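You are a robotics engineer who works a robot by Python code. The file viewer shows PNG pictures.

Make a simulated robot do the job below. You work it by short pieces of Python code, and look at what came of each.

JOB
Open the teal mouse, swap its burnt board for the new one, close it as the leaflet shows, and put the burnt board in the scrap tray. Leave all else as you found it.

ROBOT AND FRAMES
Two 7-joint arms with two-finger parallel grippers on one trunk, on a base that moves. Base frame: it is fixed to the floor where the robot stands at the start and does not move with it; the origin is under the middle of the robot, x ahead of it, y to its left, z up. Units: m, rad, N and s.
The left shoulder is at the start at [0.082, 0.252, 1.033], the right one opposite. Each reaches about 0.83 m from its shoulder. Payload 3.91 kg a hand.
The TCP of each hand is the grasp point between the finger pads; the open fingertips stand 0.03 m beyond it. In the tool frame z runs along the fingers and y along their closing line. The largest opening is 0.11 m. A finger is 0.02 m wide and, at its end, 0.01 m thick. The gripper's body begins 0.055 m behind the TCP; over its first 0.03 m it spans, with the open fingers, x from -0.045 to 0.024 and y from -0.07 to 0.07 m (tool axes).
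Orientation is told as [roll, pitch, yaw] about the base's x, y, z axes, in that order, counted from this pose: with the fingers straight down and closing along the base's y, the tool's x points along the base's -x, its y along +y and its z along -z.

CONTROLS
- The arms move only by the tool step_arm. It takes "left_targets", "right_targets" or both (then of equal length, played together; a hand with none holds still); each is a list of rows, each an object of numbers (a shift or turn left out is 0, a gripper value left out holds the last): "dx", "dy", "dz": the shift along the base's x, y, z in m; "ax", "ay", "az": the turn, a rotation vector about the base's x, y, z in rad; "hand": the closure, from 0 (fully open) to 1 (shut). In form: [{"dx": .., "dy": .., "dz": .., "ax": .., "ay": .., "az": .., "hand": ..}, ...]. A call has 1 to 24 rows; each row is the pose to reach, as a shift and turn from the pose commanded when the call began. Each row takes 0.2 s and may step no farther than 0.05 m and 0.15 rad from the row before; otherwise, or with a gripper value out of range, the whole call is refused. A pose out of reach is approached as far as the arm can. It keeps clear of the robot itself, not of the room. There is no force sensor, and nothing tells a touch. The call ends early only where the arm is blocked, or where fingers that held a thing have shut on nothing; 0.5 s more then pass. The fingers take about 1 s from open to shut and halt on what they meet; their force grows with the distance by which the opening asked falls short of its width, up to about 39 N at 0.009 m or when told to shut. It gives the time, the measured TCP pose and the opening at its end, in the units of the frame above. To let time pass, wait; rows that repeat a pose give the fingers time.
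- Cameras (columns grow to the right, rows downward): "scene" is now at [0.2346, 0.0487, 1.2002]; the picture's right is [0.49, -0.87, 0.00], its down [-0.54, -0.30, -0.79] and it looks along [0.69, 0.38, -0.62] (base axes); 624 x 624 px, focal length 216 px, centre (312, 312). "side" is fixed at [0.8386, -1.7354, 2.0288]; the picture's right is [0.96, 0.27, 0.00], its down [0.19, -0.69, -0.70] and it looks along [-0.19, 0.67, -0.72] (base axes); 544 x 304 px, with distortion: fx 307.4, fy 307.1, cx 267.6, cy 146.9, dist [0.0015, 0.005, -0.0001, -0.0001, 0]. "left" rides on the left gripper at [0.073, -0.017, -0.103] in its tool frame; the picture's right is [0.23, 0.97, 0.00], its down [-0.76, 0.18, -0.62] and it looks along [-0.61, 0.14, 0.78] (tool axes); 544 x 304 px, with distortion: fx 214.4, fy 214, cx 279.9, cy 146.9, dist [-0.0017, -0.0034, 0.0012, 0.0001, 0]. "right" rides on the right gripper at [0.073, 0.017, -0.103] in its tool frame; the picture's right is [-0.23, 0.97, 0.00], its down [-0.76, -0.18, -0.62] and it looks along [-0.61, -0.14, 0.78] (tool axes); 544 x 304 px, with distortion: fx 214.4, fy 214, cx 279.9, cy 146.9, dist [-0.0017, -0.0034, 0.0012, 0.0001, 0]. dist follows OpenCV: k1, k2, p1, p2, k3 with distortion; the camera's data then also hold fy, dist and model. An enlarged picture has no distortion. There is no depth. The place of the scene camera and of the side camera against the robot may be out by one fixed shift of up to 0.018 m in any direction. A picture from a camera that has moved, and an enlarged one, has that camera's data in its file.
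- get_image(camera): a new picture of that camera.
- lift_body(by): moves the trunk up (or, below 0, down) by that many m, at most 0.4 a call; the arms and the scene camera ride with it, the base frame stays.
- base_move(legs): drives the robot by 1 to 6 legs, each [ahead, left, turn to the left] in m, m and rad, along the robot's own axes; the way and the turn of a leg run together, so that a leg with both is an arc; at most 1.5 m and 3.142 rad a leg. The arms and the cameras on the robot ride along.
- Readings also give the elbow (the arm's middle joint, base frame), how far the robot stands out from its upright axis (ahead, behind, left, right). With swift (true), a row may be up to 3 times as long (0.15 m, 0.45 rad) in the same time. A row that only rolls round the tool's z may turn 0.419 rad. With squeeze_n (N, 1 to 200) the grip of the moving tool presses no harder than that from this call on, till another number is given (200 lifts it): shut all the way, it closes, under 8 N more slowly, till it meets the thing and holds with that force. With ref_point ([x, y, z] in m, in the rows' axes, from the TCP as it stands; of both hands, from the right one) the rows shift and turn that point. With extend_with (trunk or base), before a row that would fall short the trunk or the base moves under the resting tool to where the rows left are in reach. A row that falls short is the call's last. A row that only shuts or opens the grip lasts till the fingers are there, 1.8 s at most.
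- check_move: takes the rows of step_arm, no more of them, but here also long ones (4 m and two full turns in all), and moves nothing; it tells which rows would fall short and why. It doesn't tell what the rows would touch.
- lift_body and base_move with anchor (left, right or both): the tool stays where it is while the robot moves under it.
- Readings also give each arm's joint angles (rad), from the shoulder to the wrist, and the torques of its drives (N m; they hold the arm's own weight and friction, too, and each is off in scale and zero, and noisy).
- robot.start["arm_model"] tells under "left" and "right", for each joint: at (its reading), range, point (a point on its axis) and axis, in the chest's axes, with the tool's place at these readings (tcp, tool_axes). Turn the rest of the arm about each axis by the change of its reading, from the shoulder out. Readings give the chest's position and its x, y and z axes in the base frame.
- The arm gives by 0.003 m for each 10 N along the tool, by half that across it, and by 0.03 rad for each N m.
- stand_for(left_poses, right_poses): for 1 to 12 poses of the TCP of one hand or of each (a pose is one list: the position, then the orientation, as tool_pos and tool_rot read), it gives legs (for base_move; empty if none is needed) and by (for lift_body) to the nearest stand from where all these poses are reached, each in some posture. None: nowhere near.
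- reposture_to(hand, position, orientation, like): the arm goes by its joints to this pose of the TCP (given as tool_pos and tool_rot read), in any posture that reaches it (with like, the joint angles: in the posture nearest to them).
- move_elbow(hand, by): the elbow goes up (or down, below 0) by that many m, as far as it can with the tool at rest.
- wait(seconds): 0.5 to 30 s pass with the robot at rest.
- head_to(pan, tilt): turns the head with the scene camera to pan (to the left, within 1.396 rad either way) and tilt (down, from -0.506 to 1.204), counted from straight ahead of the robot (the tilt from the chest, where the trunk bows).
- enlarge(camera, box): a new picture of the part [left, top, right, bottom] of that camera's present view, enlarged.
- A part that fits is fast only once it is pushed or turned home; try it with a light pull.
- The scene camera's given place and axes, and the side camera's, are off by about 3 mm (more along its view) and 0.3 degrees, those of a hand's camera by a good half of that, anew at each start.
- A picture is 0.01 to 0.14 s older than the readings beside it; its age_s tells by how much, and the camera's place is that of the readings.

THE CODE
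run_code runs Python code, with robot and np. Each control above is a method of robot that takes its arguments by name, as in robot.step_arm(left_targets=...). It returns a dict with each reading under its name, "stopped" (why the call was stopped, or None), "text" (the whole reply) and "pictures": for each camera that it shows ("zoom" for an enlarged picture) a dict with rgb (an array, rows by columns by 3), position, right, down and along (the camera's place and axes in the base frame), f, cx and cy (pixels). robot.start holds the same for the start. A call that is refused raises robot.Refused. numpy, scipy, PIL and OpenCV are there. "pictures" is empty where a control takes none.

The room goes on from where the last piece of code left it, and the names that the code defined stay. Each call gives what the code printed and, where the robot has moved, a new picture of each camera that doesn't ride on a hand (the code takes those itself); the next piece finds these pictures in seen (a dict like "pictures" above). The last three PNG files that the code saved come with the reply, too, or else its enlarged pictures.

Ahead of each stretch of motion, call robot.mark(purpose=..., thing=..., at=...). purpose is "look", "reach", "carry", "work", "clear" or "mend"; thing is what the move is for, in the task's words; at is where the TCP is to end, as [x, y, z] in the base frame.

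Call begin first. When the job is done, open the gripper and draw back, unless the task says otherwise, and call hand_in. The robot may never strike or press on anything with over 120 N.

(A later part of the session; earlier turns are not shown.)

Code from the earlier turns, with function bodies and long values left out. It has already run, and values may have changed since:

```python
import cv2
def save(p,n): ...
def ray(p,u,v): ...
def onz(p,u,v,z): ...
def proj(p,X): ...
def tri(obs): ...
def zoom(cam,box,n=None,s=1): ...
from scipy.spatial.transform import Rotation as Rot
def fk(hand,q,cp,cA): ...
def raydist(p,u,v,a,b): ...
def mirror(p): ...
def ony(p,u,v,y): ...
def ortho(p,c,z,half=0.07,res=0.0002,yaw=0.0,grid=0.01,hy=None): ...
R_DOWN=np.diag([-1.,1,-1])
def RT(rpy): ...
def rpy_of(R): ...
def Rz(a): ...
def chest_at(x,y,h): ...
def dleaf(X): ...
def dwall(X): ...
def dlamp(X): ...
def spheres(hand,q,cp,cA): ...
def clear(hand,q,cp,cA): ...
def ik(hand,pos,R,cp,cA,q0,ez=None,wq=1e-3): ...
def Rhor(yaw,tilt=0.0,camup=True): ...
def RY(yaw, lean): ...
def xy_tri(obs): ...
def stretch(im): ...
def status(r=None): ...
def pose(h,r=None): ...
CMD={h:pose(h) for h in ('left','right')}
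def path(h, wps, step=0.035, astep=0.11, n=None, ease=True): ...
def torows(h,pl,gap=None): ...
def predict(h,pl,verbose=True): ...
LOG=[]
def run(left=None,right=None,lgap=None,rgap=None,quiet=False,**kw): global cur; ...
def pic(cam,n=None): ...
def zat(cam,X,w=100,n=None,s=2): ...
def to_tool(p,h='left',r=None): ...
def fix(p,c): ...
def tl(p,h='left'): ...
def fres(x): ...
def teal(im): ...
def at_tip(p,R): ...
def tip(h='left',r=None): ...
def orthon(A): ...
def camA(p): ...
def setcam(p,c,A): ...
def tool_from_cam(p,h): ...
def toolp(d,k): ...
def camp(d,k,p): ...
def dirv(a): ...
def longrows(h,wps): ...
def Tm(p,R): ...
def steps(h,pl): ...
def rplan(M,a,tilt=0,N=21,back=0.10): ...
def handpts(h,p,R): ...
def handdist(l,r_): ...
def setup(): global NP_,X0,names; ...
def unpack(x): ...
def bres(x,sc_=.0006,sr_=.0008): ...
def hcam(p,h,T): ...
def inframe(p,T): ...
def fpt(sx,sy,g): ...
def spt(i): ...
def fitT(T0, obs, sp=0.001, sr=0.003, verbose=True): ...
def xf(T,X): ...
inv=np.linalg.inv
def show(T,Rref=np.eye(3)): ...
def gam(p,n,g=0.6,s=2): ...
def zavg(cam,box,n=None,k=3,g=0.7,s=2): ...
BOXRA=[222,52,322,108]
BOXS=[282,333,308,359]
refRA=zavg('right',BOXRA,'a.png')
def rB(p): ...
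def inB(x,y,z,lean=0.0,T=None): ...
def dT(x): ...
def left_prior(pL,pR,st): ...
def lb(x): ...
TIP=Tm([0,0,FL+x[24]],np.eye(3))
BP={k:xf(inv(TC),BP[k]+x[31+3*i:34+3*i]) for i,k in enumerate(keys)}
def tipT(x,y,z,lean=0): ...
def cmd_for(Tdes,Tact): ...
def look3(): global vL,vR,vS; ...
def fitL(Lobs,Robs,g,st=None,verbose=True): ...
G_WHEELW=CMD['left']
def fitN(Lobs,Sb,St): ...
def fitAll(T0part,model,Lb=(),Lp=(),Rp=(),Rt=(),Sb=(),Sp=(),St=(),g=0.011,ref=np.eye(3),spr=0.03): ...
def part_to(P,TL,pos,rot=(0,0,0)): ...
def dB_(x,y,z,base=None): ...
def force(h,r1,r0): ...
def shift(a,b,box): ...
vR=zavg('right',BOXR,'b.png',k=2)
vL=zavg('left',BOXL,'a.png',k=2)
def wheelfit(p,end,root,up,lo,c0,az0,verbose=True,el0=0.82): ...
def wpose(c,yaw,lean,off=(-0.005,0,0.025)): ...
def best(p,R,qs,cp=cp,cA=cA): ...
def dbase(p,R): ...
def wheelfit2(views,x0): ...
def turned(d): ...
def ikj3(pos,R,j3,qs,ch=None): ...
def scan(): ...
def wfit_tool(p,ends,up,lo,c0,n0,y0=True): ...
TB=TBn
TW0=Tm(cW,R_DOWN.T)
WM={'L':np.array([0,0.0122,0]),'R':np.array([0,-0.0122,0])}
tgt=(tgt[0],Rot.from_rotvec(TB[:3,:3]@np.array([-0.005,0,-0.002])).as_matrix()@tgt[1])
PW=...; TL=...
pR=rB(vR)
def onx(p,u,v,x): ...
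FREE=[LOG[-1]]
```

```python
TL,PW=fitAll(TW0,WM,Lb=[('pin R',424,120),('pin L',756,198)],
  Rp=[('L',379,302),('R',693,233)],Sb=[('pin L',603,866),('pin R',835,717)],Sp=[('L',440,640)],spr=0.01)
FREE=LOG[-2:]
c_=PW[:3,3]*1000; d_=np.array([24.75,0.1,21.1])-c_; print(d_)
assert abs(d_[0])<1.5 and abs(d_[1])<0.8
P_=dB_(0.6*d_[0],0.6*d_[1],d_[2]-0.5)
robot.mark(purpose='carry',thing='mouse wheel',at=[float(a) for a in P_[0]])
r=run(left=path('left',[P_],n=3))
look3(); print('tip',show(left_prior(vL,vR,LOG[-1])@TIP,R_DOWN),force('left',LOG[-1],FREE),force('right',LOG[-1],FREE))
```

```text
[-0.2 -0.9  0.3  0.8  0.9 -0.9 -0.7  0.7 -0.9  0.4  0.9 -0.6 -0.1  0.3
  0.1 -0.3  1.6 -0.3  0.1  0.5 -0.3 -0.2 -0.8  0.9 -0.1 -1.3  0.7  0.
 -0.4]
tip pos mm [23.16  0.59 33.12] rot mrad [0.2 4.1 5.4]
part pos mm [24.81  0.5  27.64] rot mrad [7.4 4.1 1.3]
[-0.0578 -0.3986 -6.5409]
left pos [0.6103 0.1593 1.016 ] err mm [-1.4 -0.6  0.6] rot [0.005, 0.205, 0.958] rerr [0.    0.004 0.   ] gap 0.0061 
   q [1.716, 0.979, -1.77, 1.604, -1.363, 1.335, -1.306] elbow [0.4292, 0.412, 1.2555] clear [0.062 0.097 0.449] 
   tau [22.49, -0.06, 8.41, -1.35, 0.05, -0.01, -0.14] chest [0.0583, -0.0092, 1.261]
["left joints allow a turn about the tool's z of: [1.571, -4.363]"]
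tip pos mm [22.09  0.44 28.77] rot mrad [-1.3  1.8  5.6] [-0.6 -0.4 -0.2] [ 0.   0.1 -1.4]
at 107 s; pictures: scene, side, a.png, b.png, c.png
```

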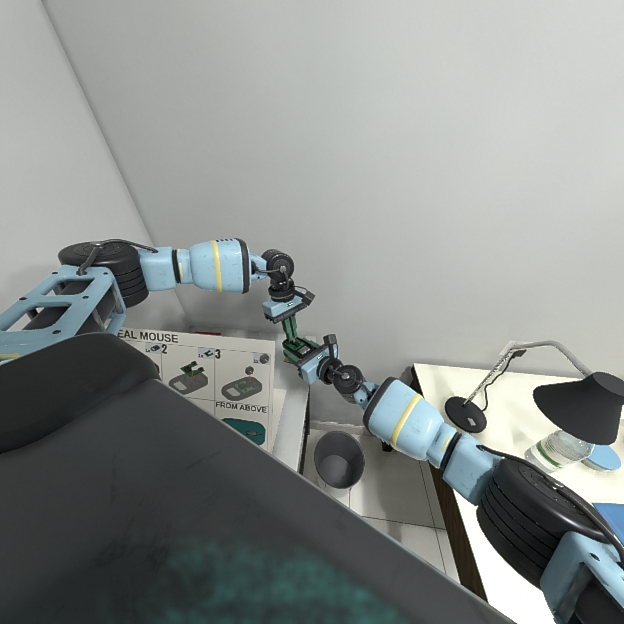

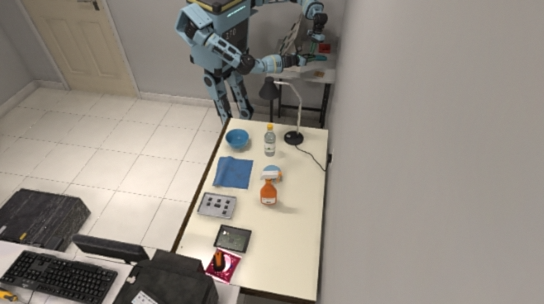

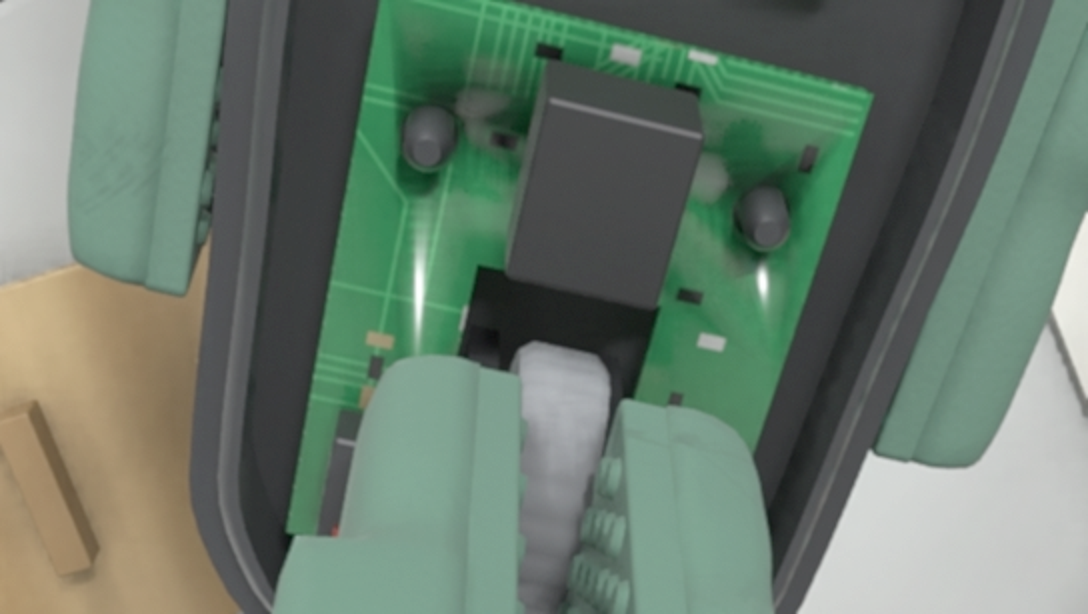

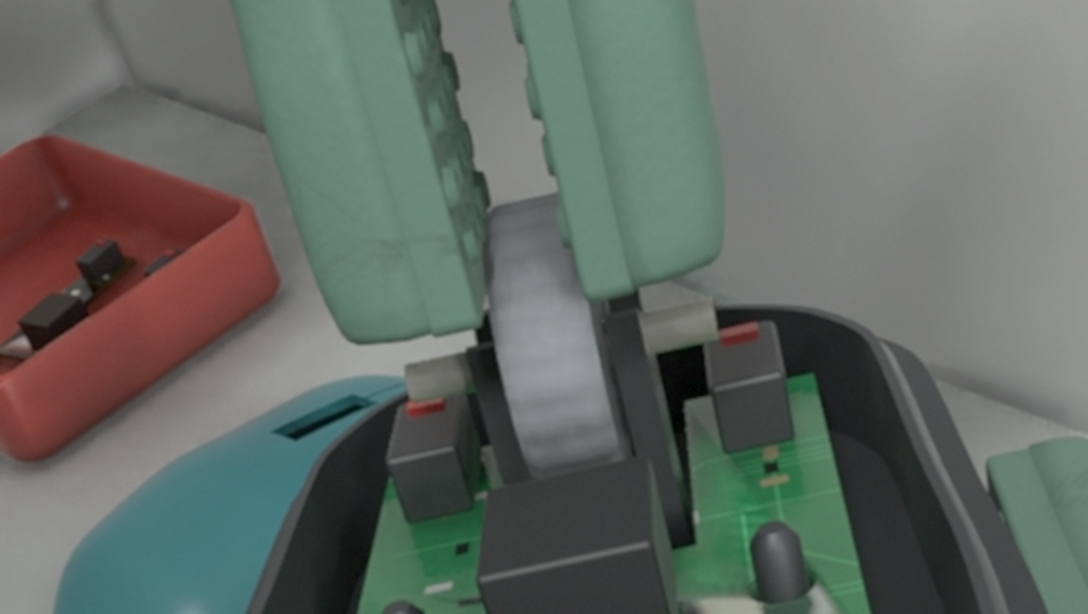

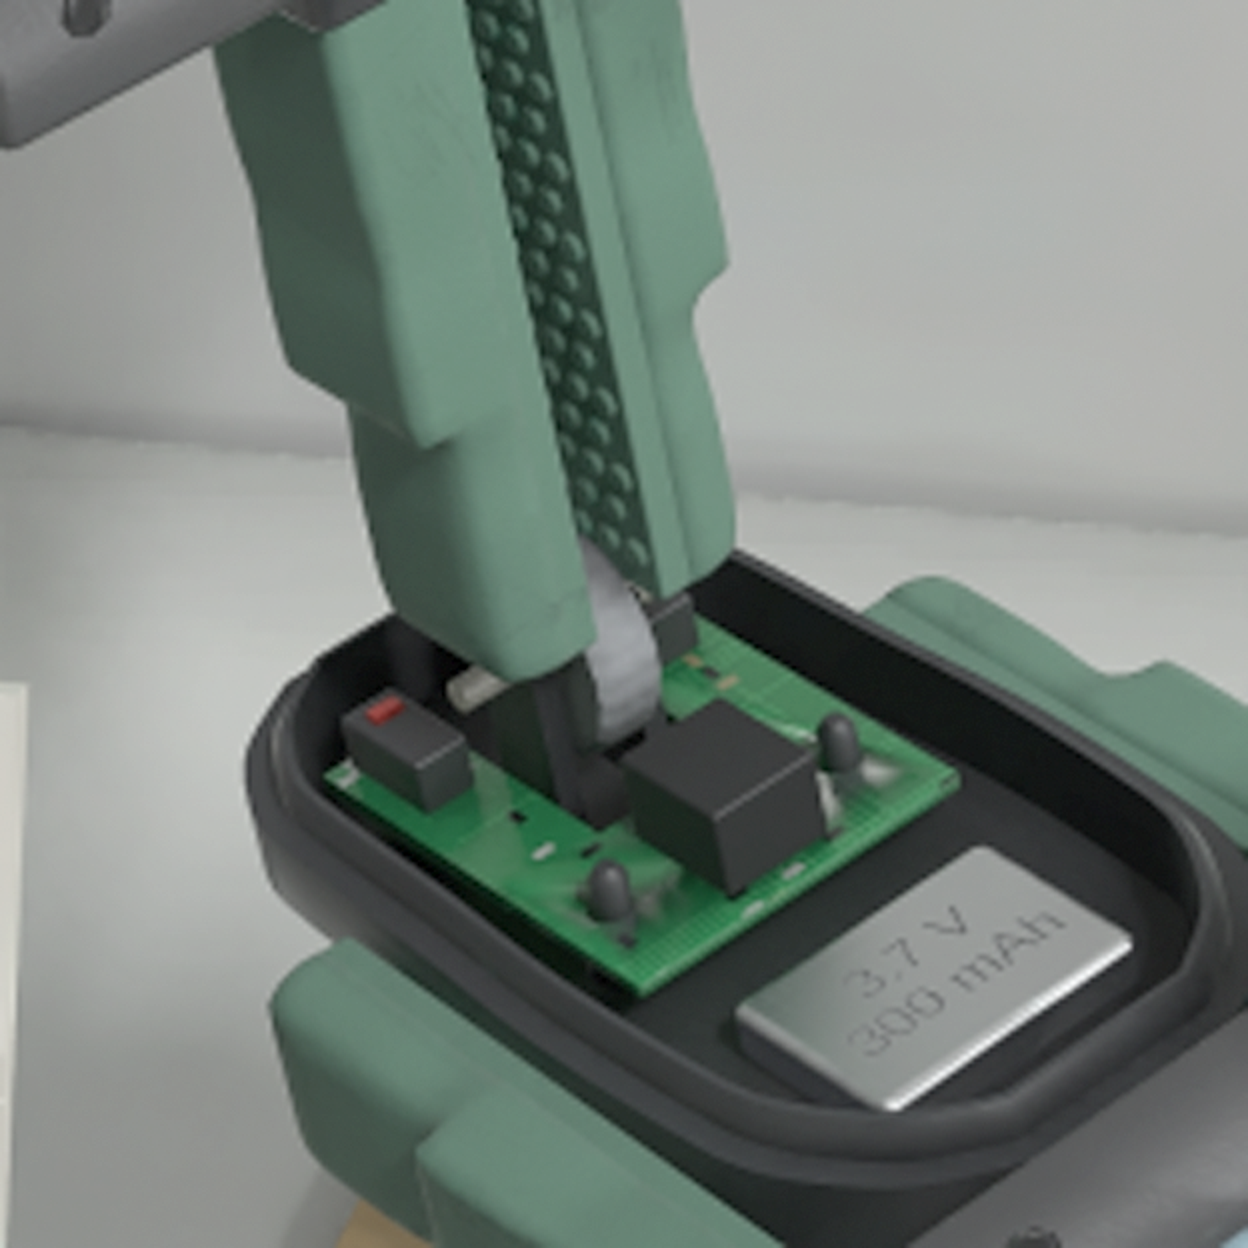

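```python
SEAT=CMD['left']
a0=zavg('right',BOXRA,'a.png',k=2)
P_=dB_(0.5,-0.2,-4.0)
robot.mark(purpose='work',thing='mouse wheel',at=[float(a) for a in P_[0]])
r=run(left=path('left',[P_],n=2))
a1=zavg('right',BOXRA,'b.png',k=2); s1=zavg('scene',BOXS,'c.png',k=2)
print(force('left',LOG[-1],FREE),force('right',LOG[-1],FREE))
```

```text
left pos [0.6115 0.1585 1.0137] err mm [-0.2 -1.1  2.3] rot [0.005, 0.205, 0.958] rerr [0.    0.004 0.   ] gap 0.0061 
   q [1.712, 0.976, -1.77, 1.6, -1.365, 1.332, -1.306] elbow [0.4303, 0.415, 1.2563] clear [0.063 0.096 0.448] 
   tau [18.42, -1.36, 7.17, -1.67, 0.0, -0.24, -0.25] chest [0.0583, -0.0092, 1.261]
["left joints allow a turn about the tool's z of: [1.571, -4.363]"]
[-0.6  0.8  6.2] [-2.5 -0.8 -6.2]
at 108 s; pictures: scene, side, a.png, b.png, c.png
```

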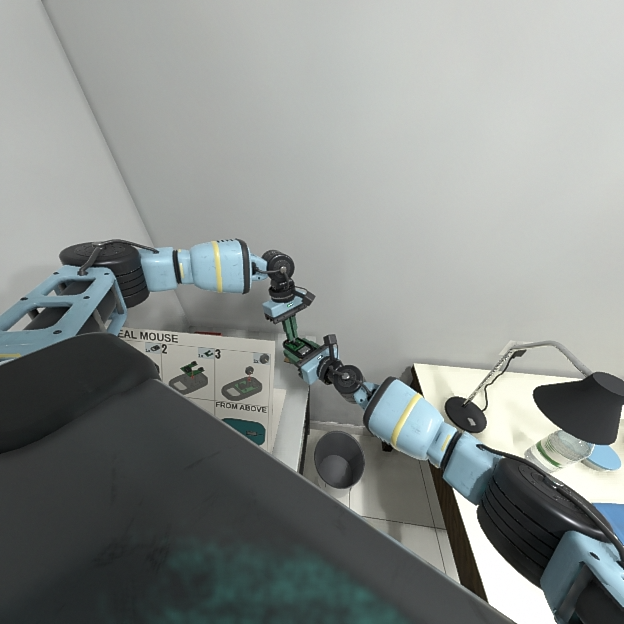

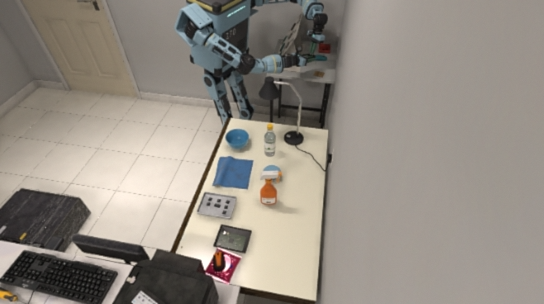

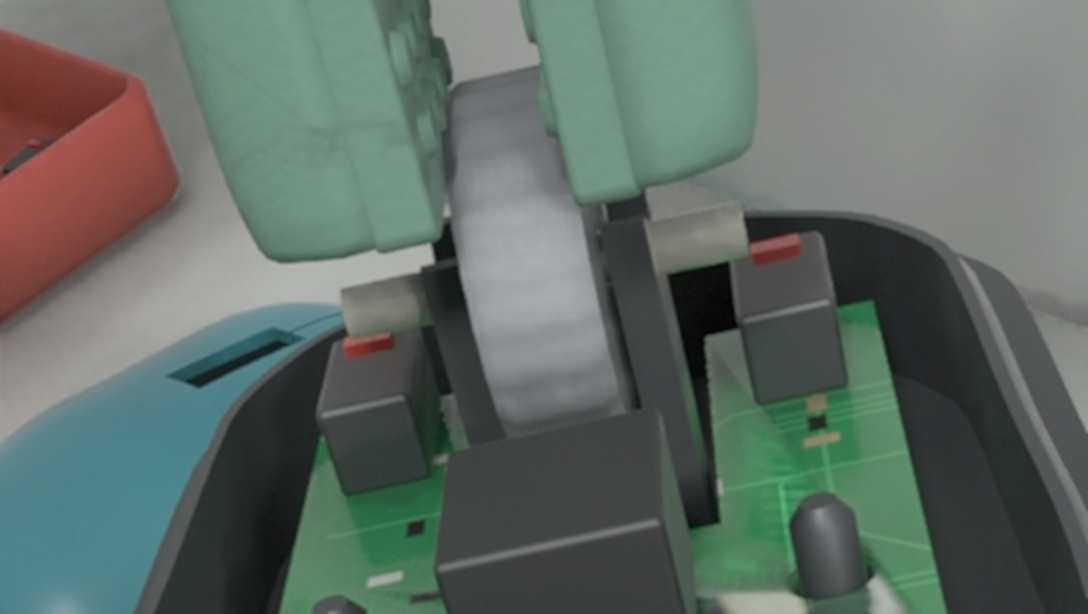

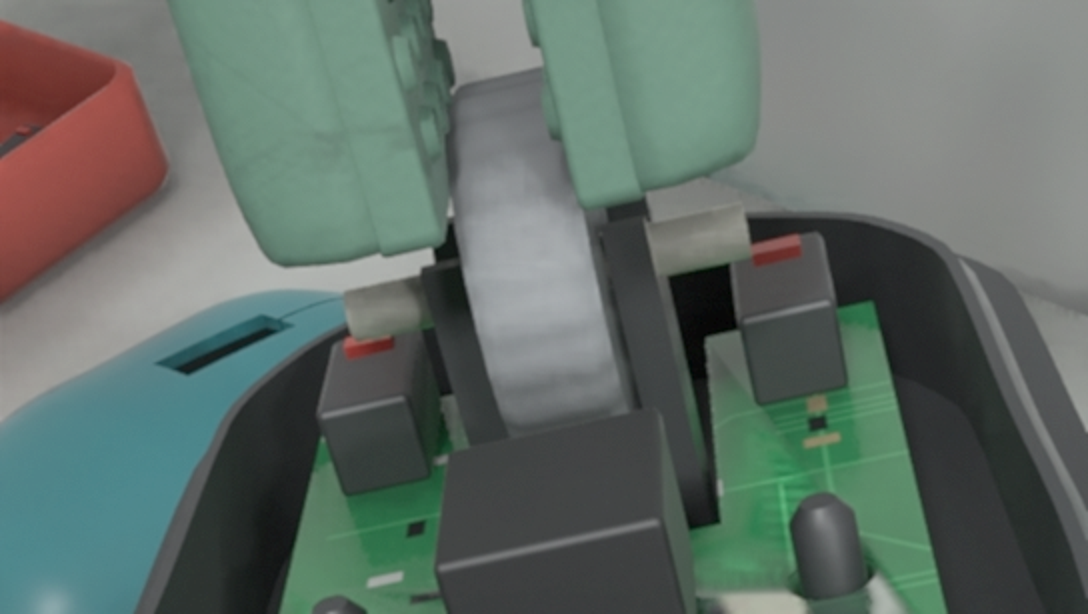

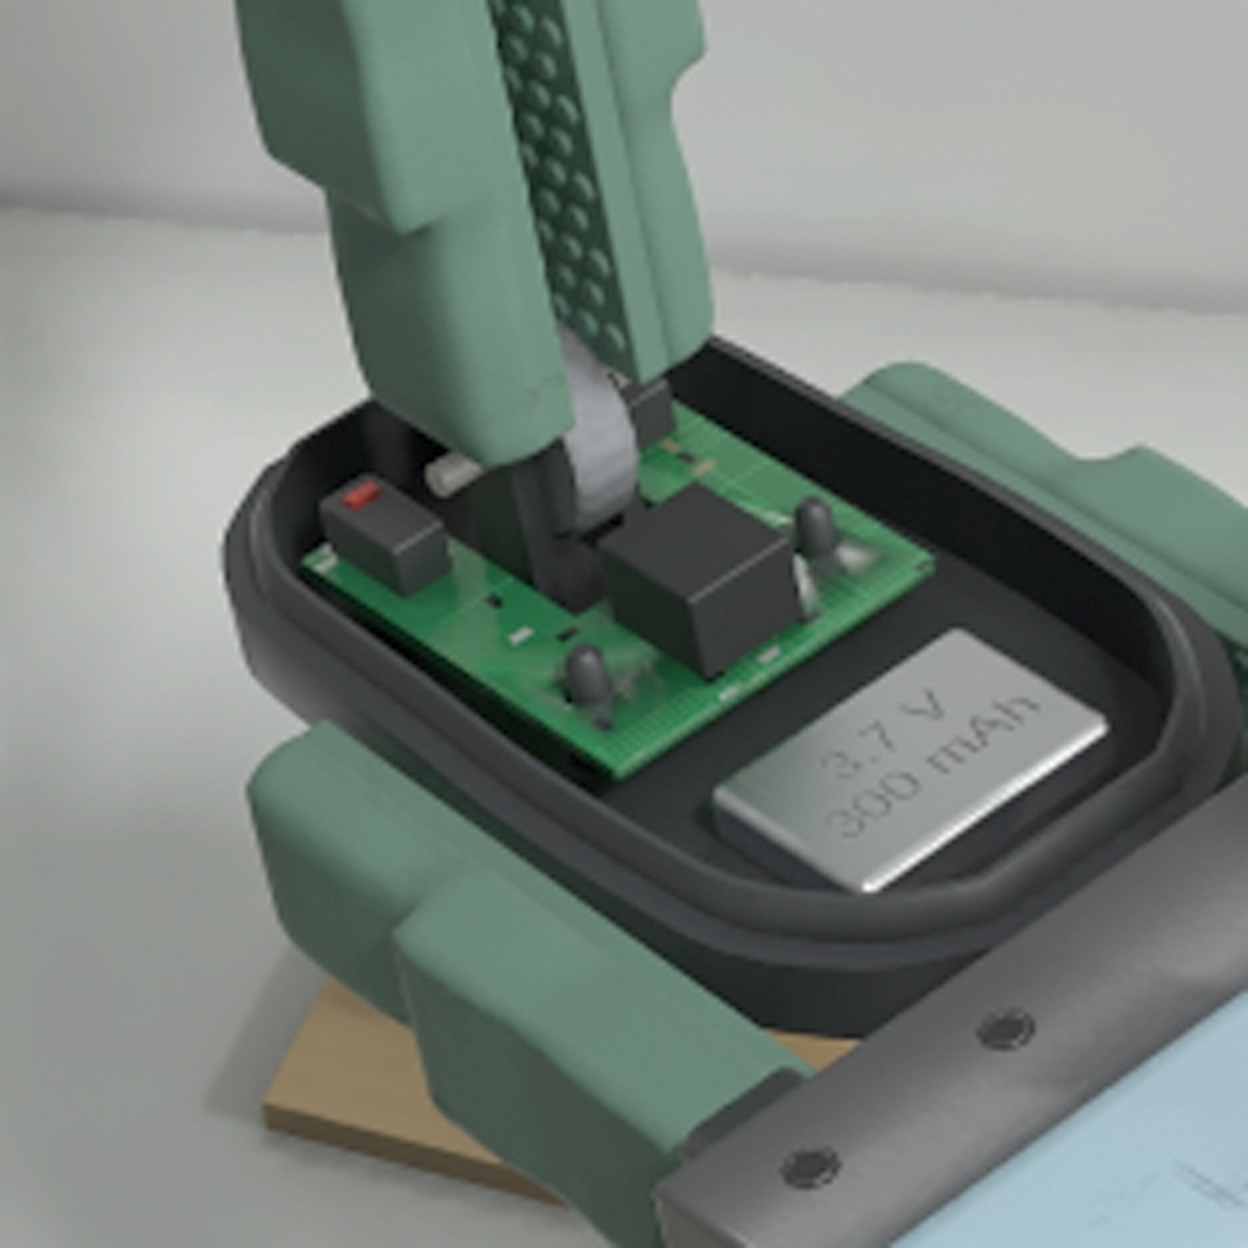

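```python
P_=dB_(0.4,-0.2,2.2,SEAT)
robot.mark(purpose='work',thing='mouse wheel',at=[float(a) for a in P_[0]])
r=run(left=path('left',[P_],n=2))
a2=zavg('right',BOXRA,'b.png',k=2)
print(force('left',LOG[-1],FREE),force('right',LOG[-1],FREE))
```

```text
left pos [0.6124 0.1603 1.0179] err mm [ 0.  -0.2  0.4] rot [0.006, 0.203, 0.961] rerr [0.002 0.004 0.003] gap 0.0061 
   q [1.717, 0.977, -1.766, 1.6, -1.363, 1.342, -1.306] elbow [0.4276, 0.4105, 1.2609] clear [0.063 0.096 0.449] 
   tau [22.21, -0.55, 9.08, -1.69, 0.11, -0.26, -0.21] chest [0.0583, -0.0093, 1.261]
["left joints allow a turn about the tool's z of: [1.571, -4.363]"]
[-0.1  0.7 -0.5] [ 1.4 -1.6  0.6]
at 108 s; pictures: scene, side, b.png
```

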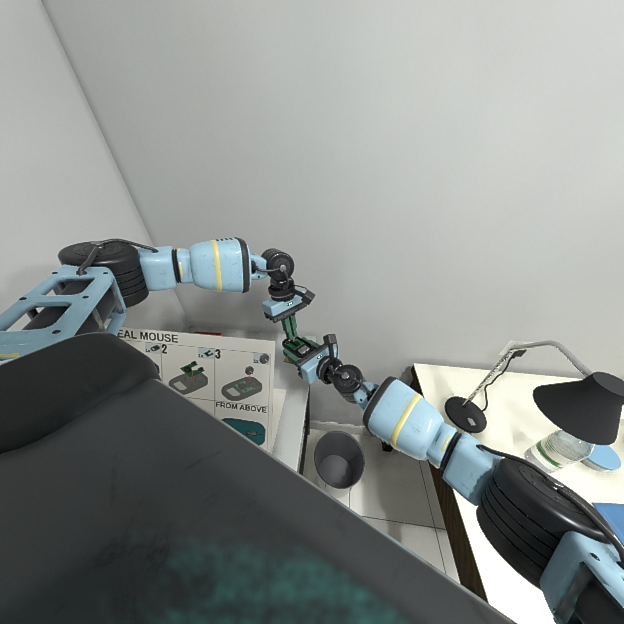

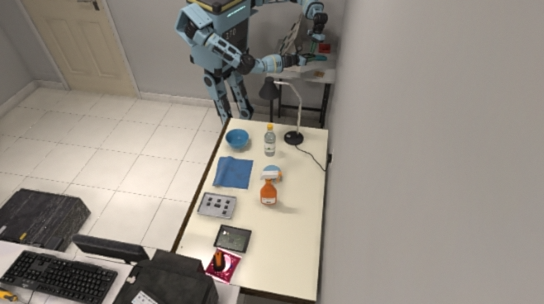

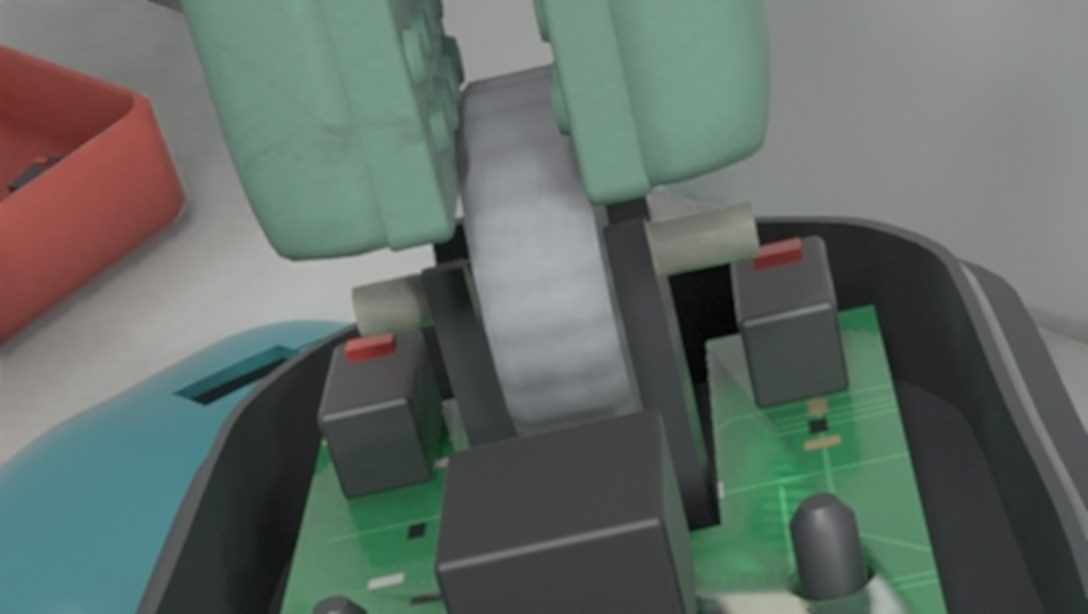

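```python
P_=dB_(0.2,0.1,3.9,SEAT)
robot.mark(purpose='work',thing='mouse wheel',at=[float(a) for a in P_[0]])
r=run(left=path('left',[P_],n=1))
a3=zavg('right',BOXRA,'b.png',k=2)
print(force('left',LOG[-1],FREE),force('right',LOG[-1],FREE),[a['right_tool_pos'] for a in LOG[-6:]])
```

```text
left pos [0.6111 0.1613 1.0173] err mm [-1.1  0.5 -1.9] rot [0.006, 0.205, 0.962] rerr [0.001 0.005 0.004] gap 0.0061 
   q [1.717, 0.981, -1.765, 1.602, -1.361, 1.342, -1.307] elbow [0.4268, 0.4147, 1.2606] clear [0.063 0.096 0.45 ] 
   tau [23.32, -0.01, 8.86, -1.4, 0.12, -0.02, -0.15] chest [0.0583, -0.0092, 1.261]
["left joints allow a turn about the tool's z of: [1.571, -4.363]"]
[-0.3 -0.4 -1.8] [-2.   1.2  1.6] [[0.5859, 0.1254, 0.962], [0.5857, 0.1255, 0.9617], [0.586, 0.1255, 0.9613], [0.5879, 0.1252, 0.9607], [0.5871, 0.1266, 0.9632], [0.5867, 0.1258, 0.9623]]
at 109 s; pictures: scene, side, b.png
```

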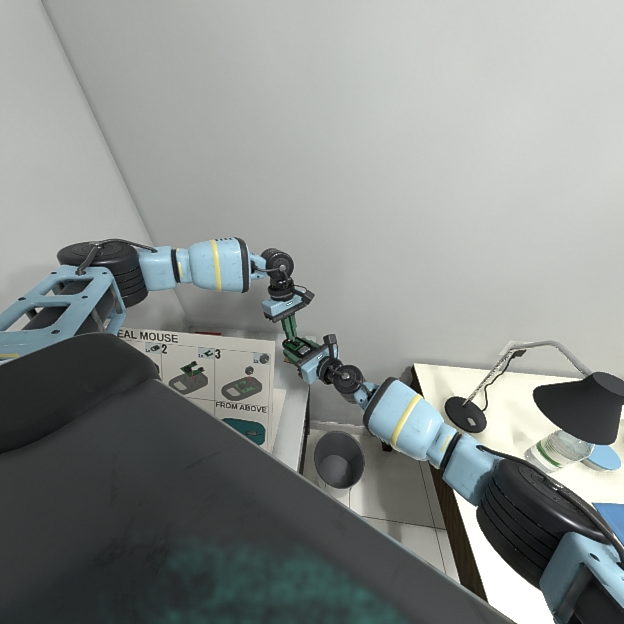

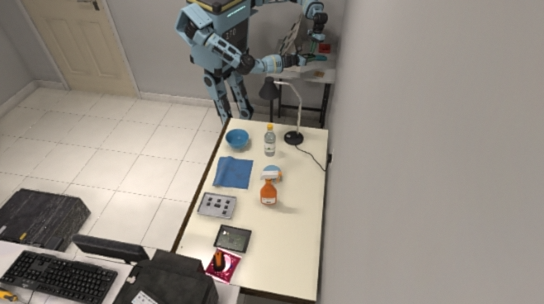

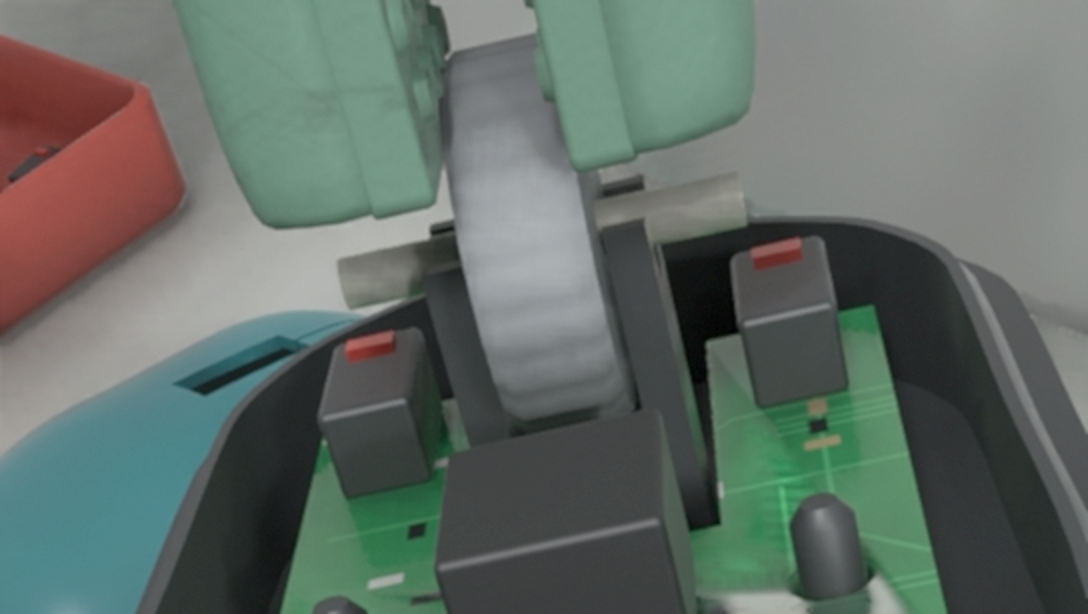

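```python
lf=zavg('scene',[165,325,285,445],'a.png',k=2,g=0.9)
import os,glob
fs=sorted(glob.glob('*.png'),key=os.path.getmtime); print(fs[:40])
for a in LOG[-8:]: print(a['time'],a['left_tool_pos'],a['right_tool_pos'],a['right_tool_rot'],a['right_joint torques'],a['left_joint torques'])
```

```text
['L5.png', 'zw2.png', 'sc.png', 'sd.png', 'L6.png', 'zw3.png', 'zs18.png', 'zs18b.png', 'zw4.png', 'zw5.png', 'zw6.png', 'L8.png', 'zw7.png', 'zs19.png', 'R7.png', 'rw0.png', 'zw8.png', 'rw1.png', 'zw9.png', 'rw2.png', 'zw10.png', 'rw3.png', 'zw11.png', 'rw4.png', 'zw12.png', 'rw5.png', 'zw13.png', 'c.png', 'b.png', 'a.png']
100.9 [0.614, 0.1679, 1.0524] [0.6055, -0.0287, 0.9622] [0.027, 1.369, -2.462] [14.52, -8.24, 6.03, 8.71, 0.01, -0.37, 0.12] [11.78, -1.79, 8.88, -1.18, 0.09, -0.05, -0.2]
103.8 [0.6156, 0.1684, 1.0527] [0.5859, 0.1253, 0.9618] [0.027, 1.37, -2.167] [14.12, -8.07, 6.39, 8.39, -0.1, -0.24, 0.05] [23.27, -0.65, 9.27, -1.9, 0.17, -0.04, -0.24]
104.9 [0.6122, 0.1615, 1.032] [0.5859, 0.1254, 0.962] [0.029, 1.37, -2.165] [14.44, -8.4, 5.96, 8.72, -0.11, -0.26, 0.14] [22.05, -1.21, 8.81, -1.37, 0.13, -0.16, -0.14]
105.7 [0.6118, 0.1616, 1.0223] [0.5857, 0.1255, 0.9617] [0.027, 1.37, -2.167] [14.58, -8.0, 6.02, 8.84, -0.06, -0.49, 0.07] [21.89, -0.54, 8.67, -1.36, 0.18, -0.05, -0.16]
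106.7 [0.6103, 0.1593, 1.016] [0.586, 0.1255, 0.9613] [0.026, 1.366, -2.167] [14.5, -8.63, 6.31, 9.45, -0.05, -0.57, 0.12] [22.49, -0.06, 8.41, -1.35, 0.05, -0.01, -0.14]
107.5 [0.6115, 0.1585, 1.0137] [0.5879, 0.1252, 0.9607] [0.02, 1.364, -2.175] [17.14, -11.66, 7.56, 11.24, -0.05, -0.81, 0.09] [18.42, -1.36, 7.17, -1.67, 0.0, -0.24, -0.25]
108.2 [0.6124, 0.1603, 1.0179] [0.5871, 0.1266, 0.9632] [0.027, 1.372, -2.169] [13.72, -8.52, 5.3, 9.32, -0.21, -0.07, 0.08] [22.21, -0.55, 9.08, -1.69, 0.11, -0.26, -0.21]
108.7 [0.6111, 0.1613, 1.0173] [0.5867, 0.1258, 0.9623] [0.027, 1.37, -2.166] [14.4, -7.39, 5.29, 8.09, 0.02, -0.5, 0.17] [23.32, -0.01, 8.86, -1.4, 0.12, -0.02, -0.15]
at 109 s; pictures: a.png
```

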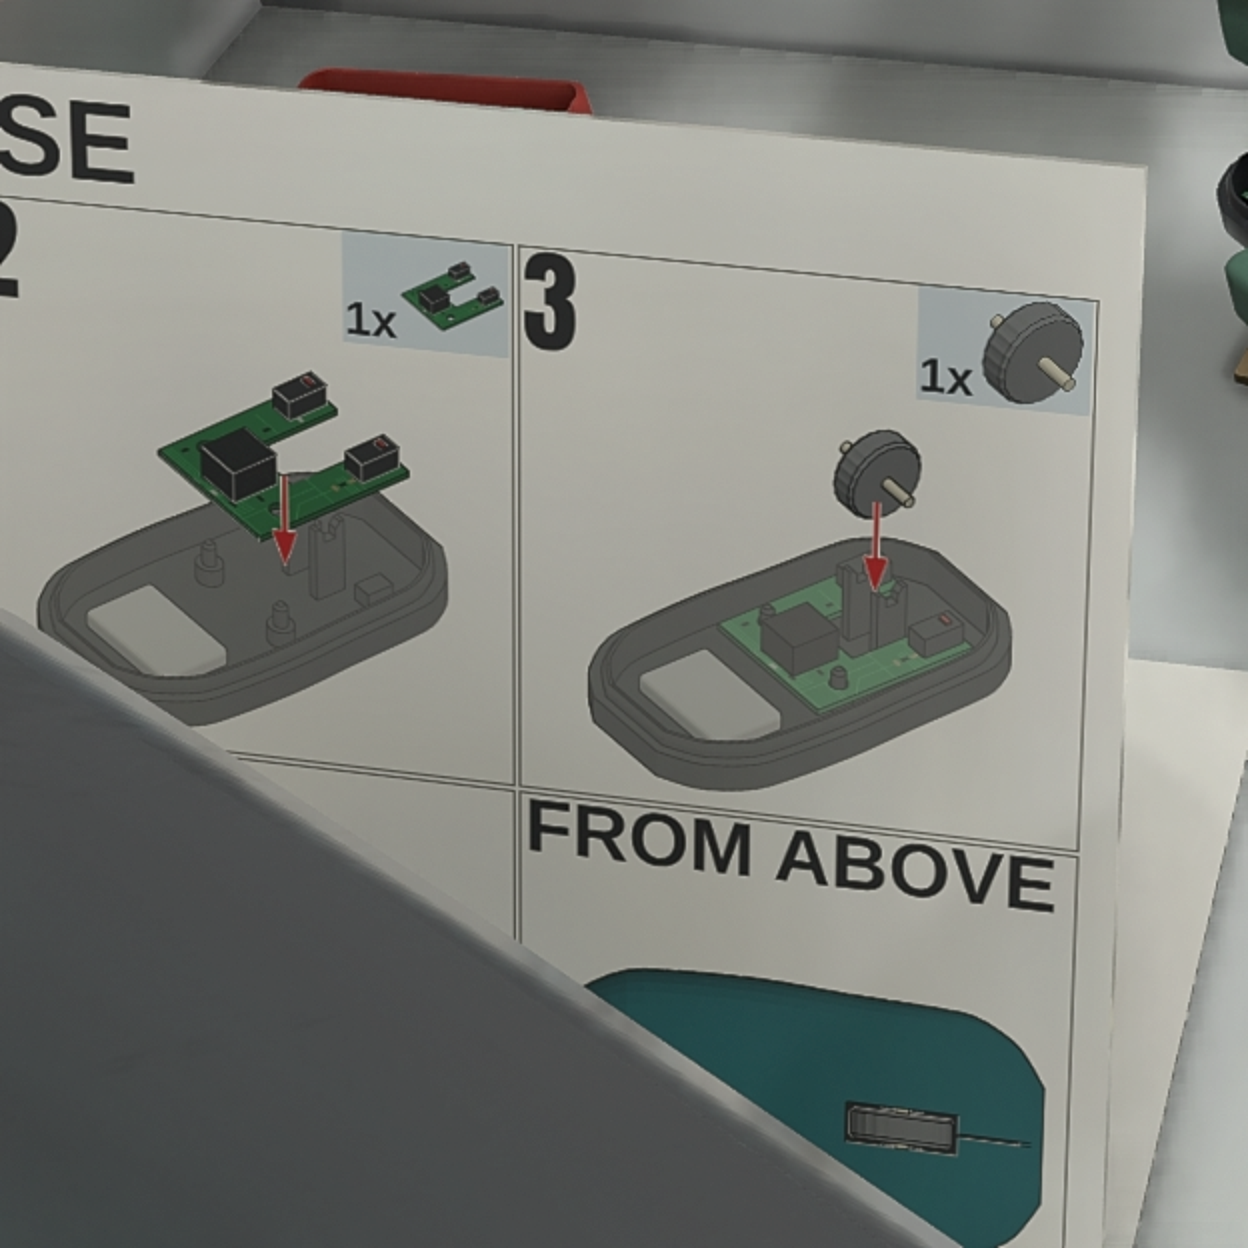

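```python
def pshift(pa,pb,box,m=12):
    A=cv2.cvtColor(pa['rgb'],cv2.COLOR_RGB2GRAY).astype(np.float32); B=cv2.cvtColor(pb['rgb'],cv2.COLOR_RGB2GRAY).astype(np.float32)
    A=cv2.resize(np.sqrt(A),None,fx=4,fy=4,interpolation=cv2.INTER_CUBIC); B=cv2.resize(np.sqrt(B),None,fx=4,fy=4,interpolation=cv2.INTER_CUBIC)
    x0,y0,x1,y1=[2*b for b in box]; M=2*m; X0,Y0=max(0,x0-M),max(0,y0-M)
    rr=cv2.matchTemplate(B[Y0:y1+M,X0:x1+M],A[y0:y1,x0:x1],cv2.TM_CCOEFF_NORMED); _,mx,_,l=cv2.minMaxLoc(rr)
    return ((l[0]+X0-x0)/2,(l[1]+Y0-y0)/2,round(mx,2))
for nm,b in (('switch R',(760,230,880,410)),('pin R',(780,480,880,590)),('switch L',(310,370,420,500)),('rim',(850,205,1000,330)),('tray',(60,60,200,260))):
    print(nm,[pshift(a0,q_,b,25) for q_ in (refRA,a1,a2,a3)])
```

```text
switch R [(-2.0, 0.5, 0.68), (0.0, 1.0, 1.0), (1.0, 4.0, 0.99), (1.0, 4.0, 0.99)]
pin R [(-1.5, 3.5, 0.64), (0.0, 0.0, 1.0), (0.5, 0.5, 1.0), (0.5, 0.5, 1.0)]
switch L [(-3.5, 1.0, 0.69), (0.5, 0.5, 1.0), (1.5, 3.0, 0.99), (1.5, 3.5, 0.99)]
rim [(0.0, -1.0, 0.97), (0.5, 1.0, 1.0), (1.0, 5.0, 1.0), (1.0, 5.0, 1.0)]
tray [(-18.5, 25.0, 0.57), (-11.5, -13.0, 1.0), (6.0, 18.0, 0.99), (6.5, 8.0, 1.0)]
at 109 s; pictures: none, as the robot has not moved
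```

```python
P_=dB_(-1.2,-0.1,-4.6,SEAT)
robot.mark(purpose='work',thing='mouse wheel',at=[float(a) for a in P_[0]])
pl=[dB_(*a,SEAT) for a in ((0.2,0,8),(0.2,0,11),(0.2,0,10.5),(0.2,0,6),(0.2,-0.1,2),(0,-0.1,-1),(-0.6,-0.1,-3),(-1.2,-0.1,-4.6))]
r=run(left=pl)
a4=zavg('right',BOXRA,'b.png',k=2)
print(force('left',LOG[-1],FREE),force('right',LOG[-1],FREE))
for nm,b in (('switch R',(760,230,880,410)),('pin R',(780,480,880,590)),('rim',(850,205,1000,330)),('tray',(60,60,200,260)),('axle L',(335,275,410,335)),('axle R',(670,200,755,262))):
    print(nm,[pshift(a0,q_,b,35) for q_ in (a1,a2,a4)])
```

```text
left pos [0.6121 0.1575 1.0136] err mm [ 1.5 -0.7  2.4] rot [0.005, 0.202, 0.964] rerr [0.003 0.002 0.006] gap 0.0061 
   q [1.709, 0.976, -1.763, 1.604, -1.372, 1.333, -1.3] elbow [0.4269, 0.4105, 1.254] clear [0.062 0.097 0.447] 
   tau [18.92, -1.98, 7.72, -0.81, 0.32, -0.3, -0.13] chest [0.0584, -0.0093, 1.261]
["left joints allow a turn about the tool's z of: [1.571, -4.363]"]
[1.  0.7 5.3] [-3.1 -0.2 -4.8]
switch R [(0.0, 1.0, 1.0), (1.0, 4.0, 0.99), (1.0, 4.0, 0.99)]
pin R [(0.0, 0.0, 1.0), (0.5, 0.5, 1.0), (0.5, 0.5, 1.0)]
rim [(0.5, 1.0, 1.0), (1.0, 5.0, 1.0), (1.0, 5.0, 1.0)]
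tray [(-11.5, -13.0, 1.0), (6.0, 18.0, 0.99), (-6.0, -11.5, 0.99)]
axle L [(3.0, 2.0, 0.95), (10.5, -0.5, 0.9), (11.0, 3.5, 0.93)]
axle R [(2.5, 1.0, 0.99), (11.0, 2.0, 0.92), (11.5, 3.5, 0.96)]
at 111 s; pictures: scene, side, b.png
```

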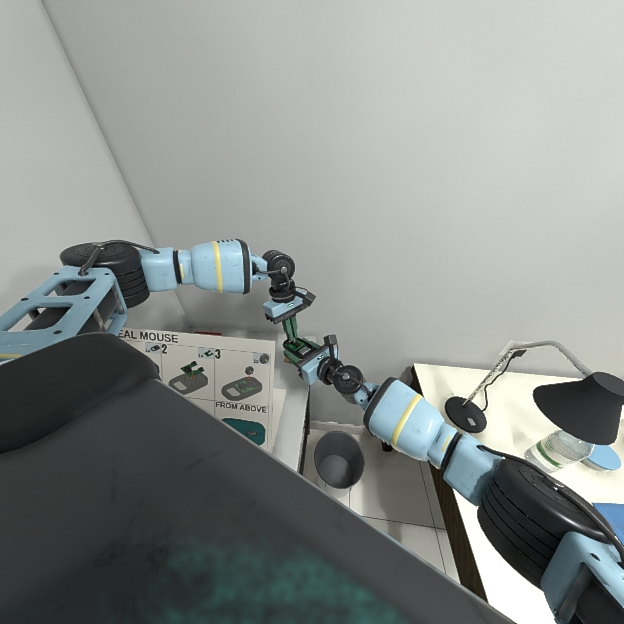

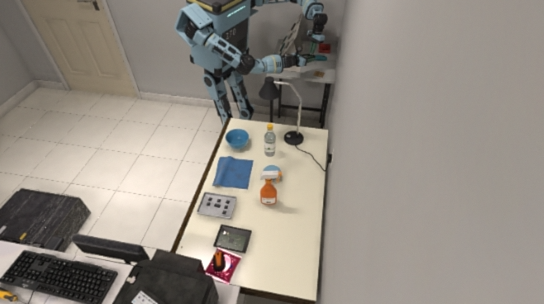

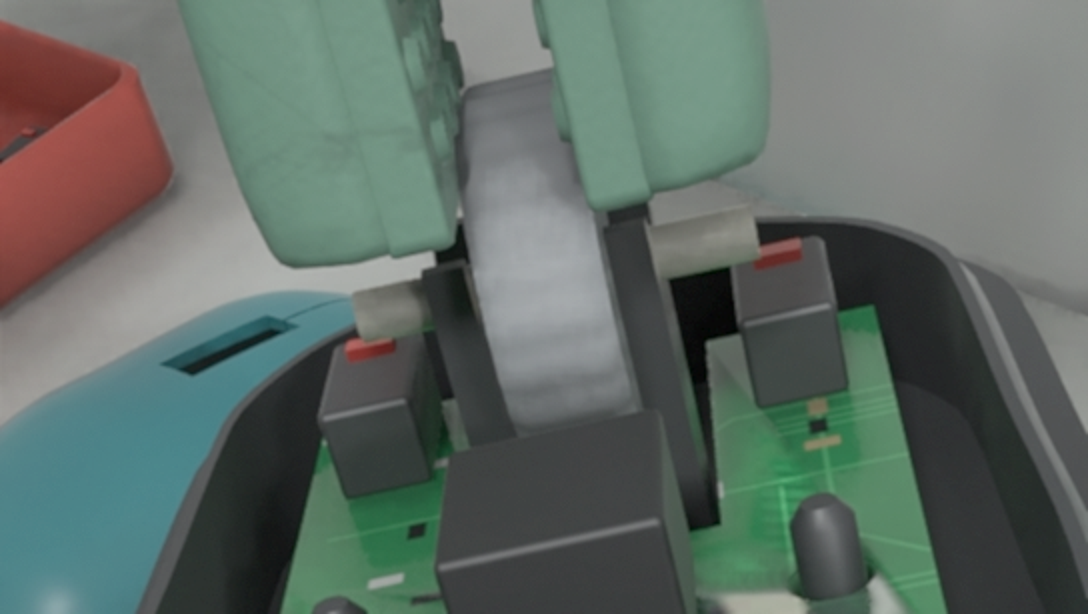

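```python
P_=dB_(0.0,0.15,-0.4,SEAT)
robot.mark(purpose='work',thing='mouse wheel',at=[float(a) for a in P_[0]])
r=run(left=path('left',[P_],n=2))
a5=zavg('right',BOXRA,'b.png',k=2)
print(force('left',LOG[-1],FREE),force('right',LOG[-1],FREE))
PATCH=(('switch R',(760,230,880,410)),('pin R',(780,480,880,590)),('rim',(850,205,1000,330)),('tray',(60,60,200,260)),('axle L',(335,275,410,335)),('axle R',(670,200,755,262)))
for nm,b in PATCH: print(nm,pshift(a0,a5,b,35))
```

```text
left pos [0.6119 0.159  1.016 ] err mm [ 0.3 -0.9  1. ] rot [0.007, 0.203, 0.96] rerr [0.003 0.004 0.002] gap 0.0061 
   q [1.71, 0.979, -1.761, 1.602, -1.368, 1.339, -1.304] elbow [0.4283, 0.4116, 1.2565] clear [0.063 0.096 0.449] 
   tau [21.19, -0.19, 8.27, -1.41, 0.23, -0.08, -0.22] chest [0.0583, -0.0092, 1.261]
["left joints allow a turn about the tool's z of: [1.571, -4.363]"]
[ 0.1 -0.2  1.2] [-1.  -0.3 -2. ]
switch R (1.0, 4.5, 0.99)
pin R (0.5, 0.5, 1.0)
rim (1.5, 5.5, 1.0)
tray (2.0, 3.5, 1.0)
axle L (11.0, 3.0, 0.95)
axle R (11.0, 3.0, 0.97)
at 111 s; pictures: scene, side, b.png
```

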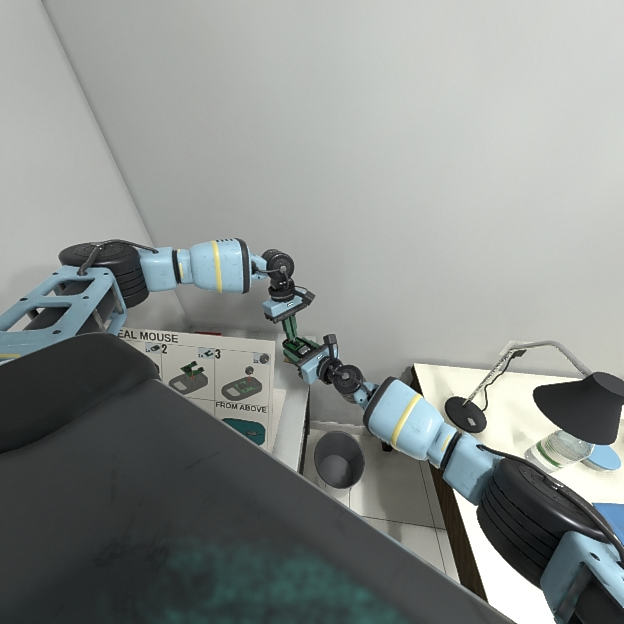

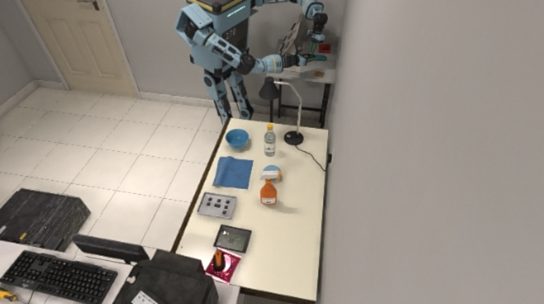

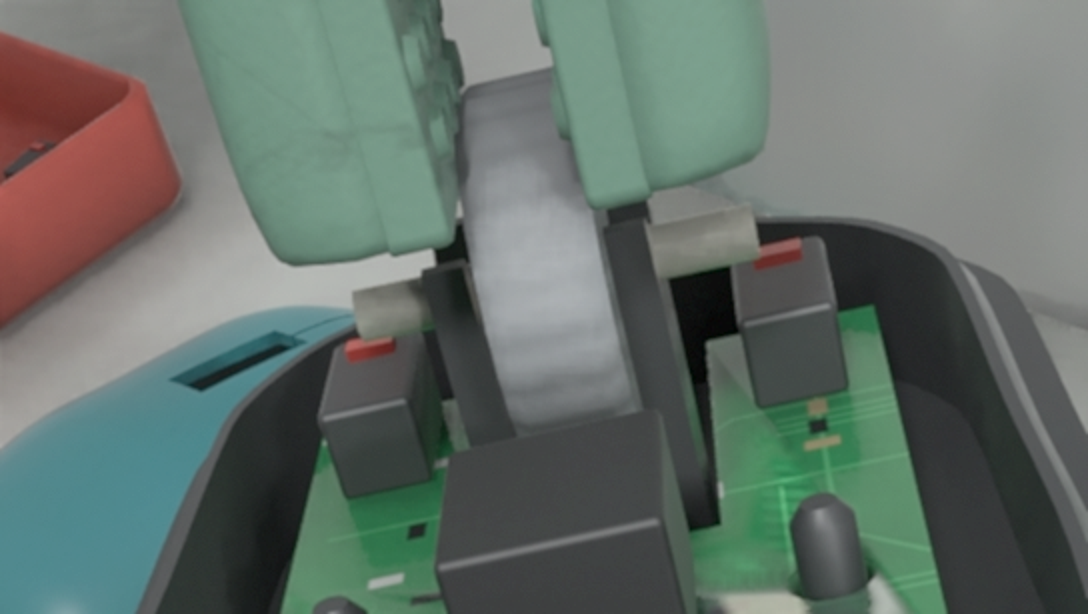

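```python
P_=dB_(0,0,0.3,SEAT); P2_=dB_(4,2,32,SEAT)
robot.mark(purpose='clear',thing='mouse wheel',at=[float(a) for a in P2_[0]])
r=run(left=[CMD['left'],dB_(0,0,12,SEAT),P2_],lgap=[0.018,0.03,0.045])
a6=zavg('right',BOXRA,'b.png',k=2); s6=zavg('scene',BOXS,'c.png',k=2); l6=zavg('left',[200,40,360,130],'a.png',k=2)
for nm,b in PATCH: print(nm,pshift(a0,a6,b,35),pshift(refRA,a6,b,35))
```

```text
left pos [0.6161 0.1678 1.0453] err mm [-0.1 -1.6 -0.7] rot [0.007, 0.203, 0.96] rerr [0.003 0.004 0.002] gap 0.0446 
   q [1.754, 0.998, -1.731, 1.597, -1.342, 1.408, -1.319] elbow [0.4233, 0.4185, 1.2668] clear [0.074 0.091 0.46 ] 
   tau [23.34, -1.12, 9.07, -1.43, 0.22, -0.04, -0.16] chest [0.0583, -0.0092, 1.261]
["left joints allow a turn about the tool's z of: [1.571, -4.363]"]
switch R (1.0, 4.0, 0.97) (3.0, 2.0, 0.76)
pin R (0.5, 1.0, 0.99) (1.5, 0.0, 0.61)
rim (1.5, 5.5, 1.0) (1.5, 6.0, 0.98)
tray (2.5, 5.0, 0.98) (35.0, -31.0, 0.69)
axle L (35.0, 35.0, 0.66) (10.0, -4.0, 0.96)
axle R (11.0, -1.0, 0.67) (8.5, -1.0, 0.95)
at 112 s; pictures: scene, side, b.png, c.png, a.png
```

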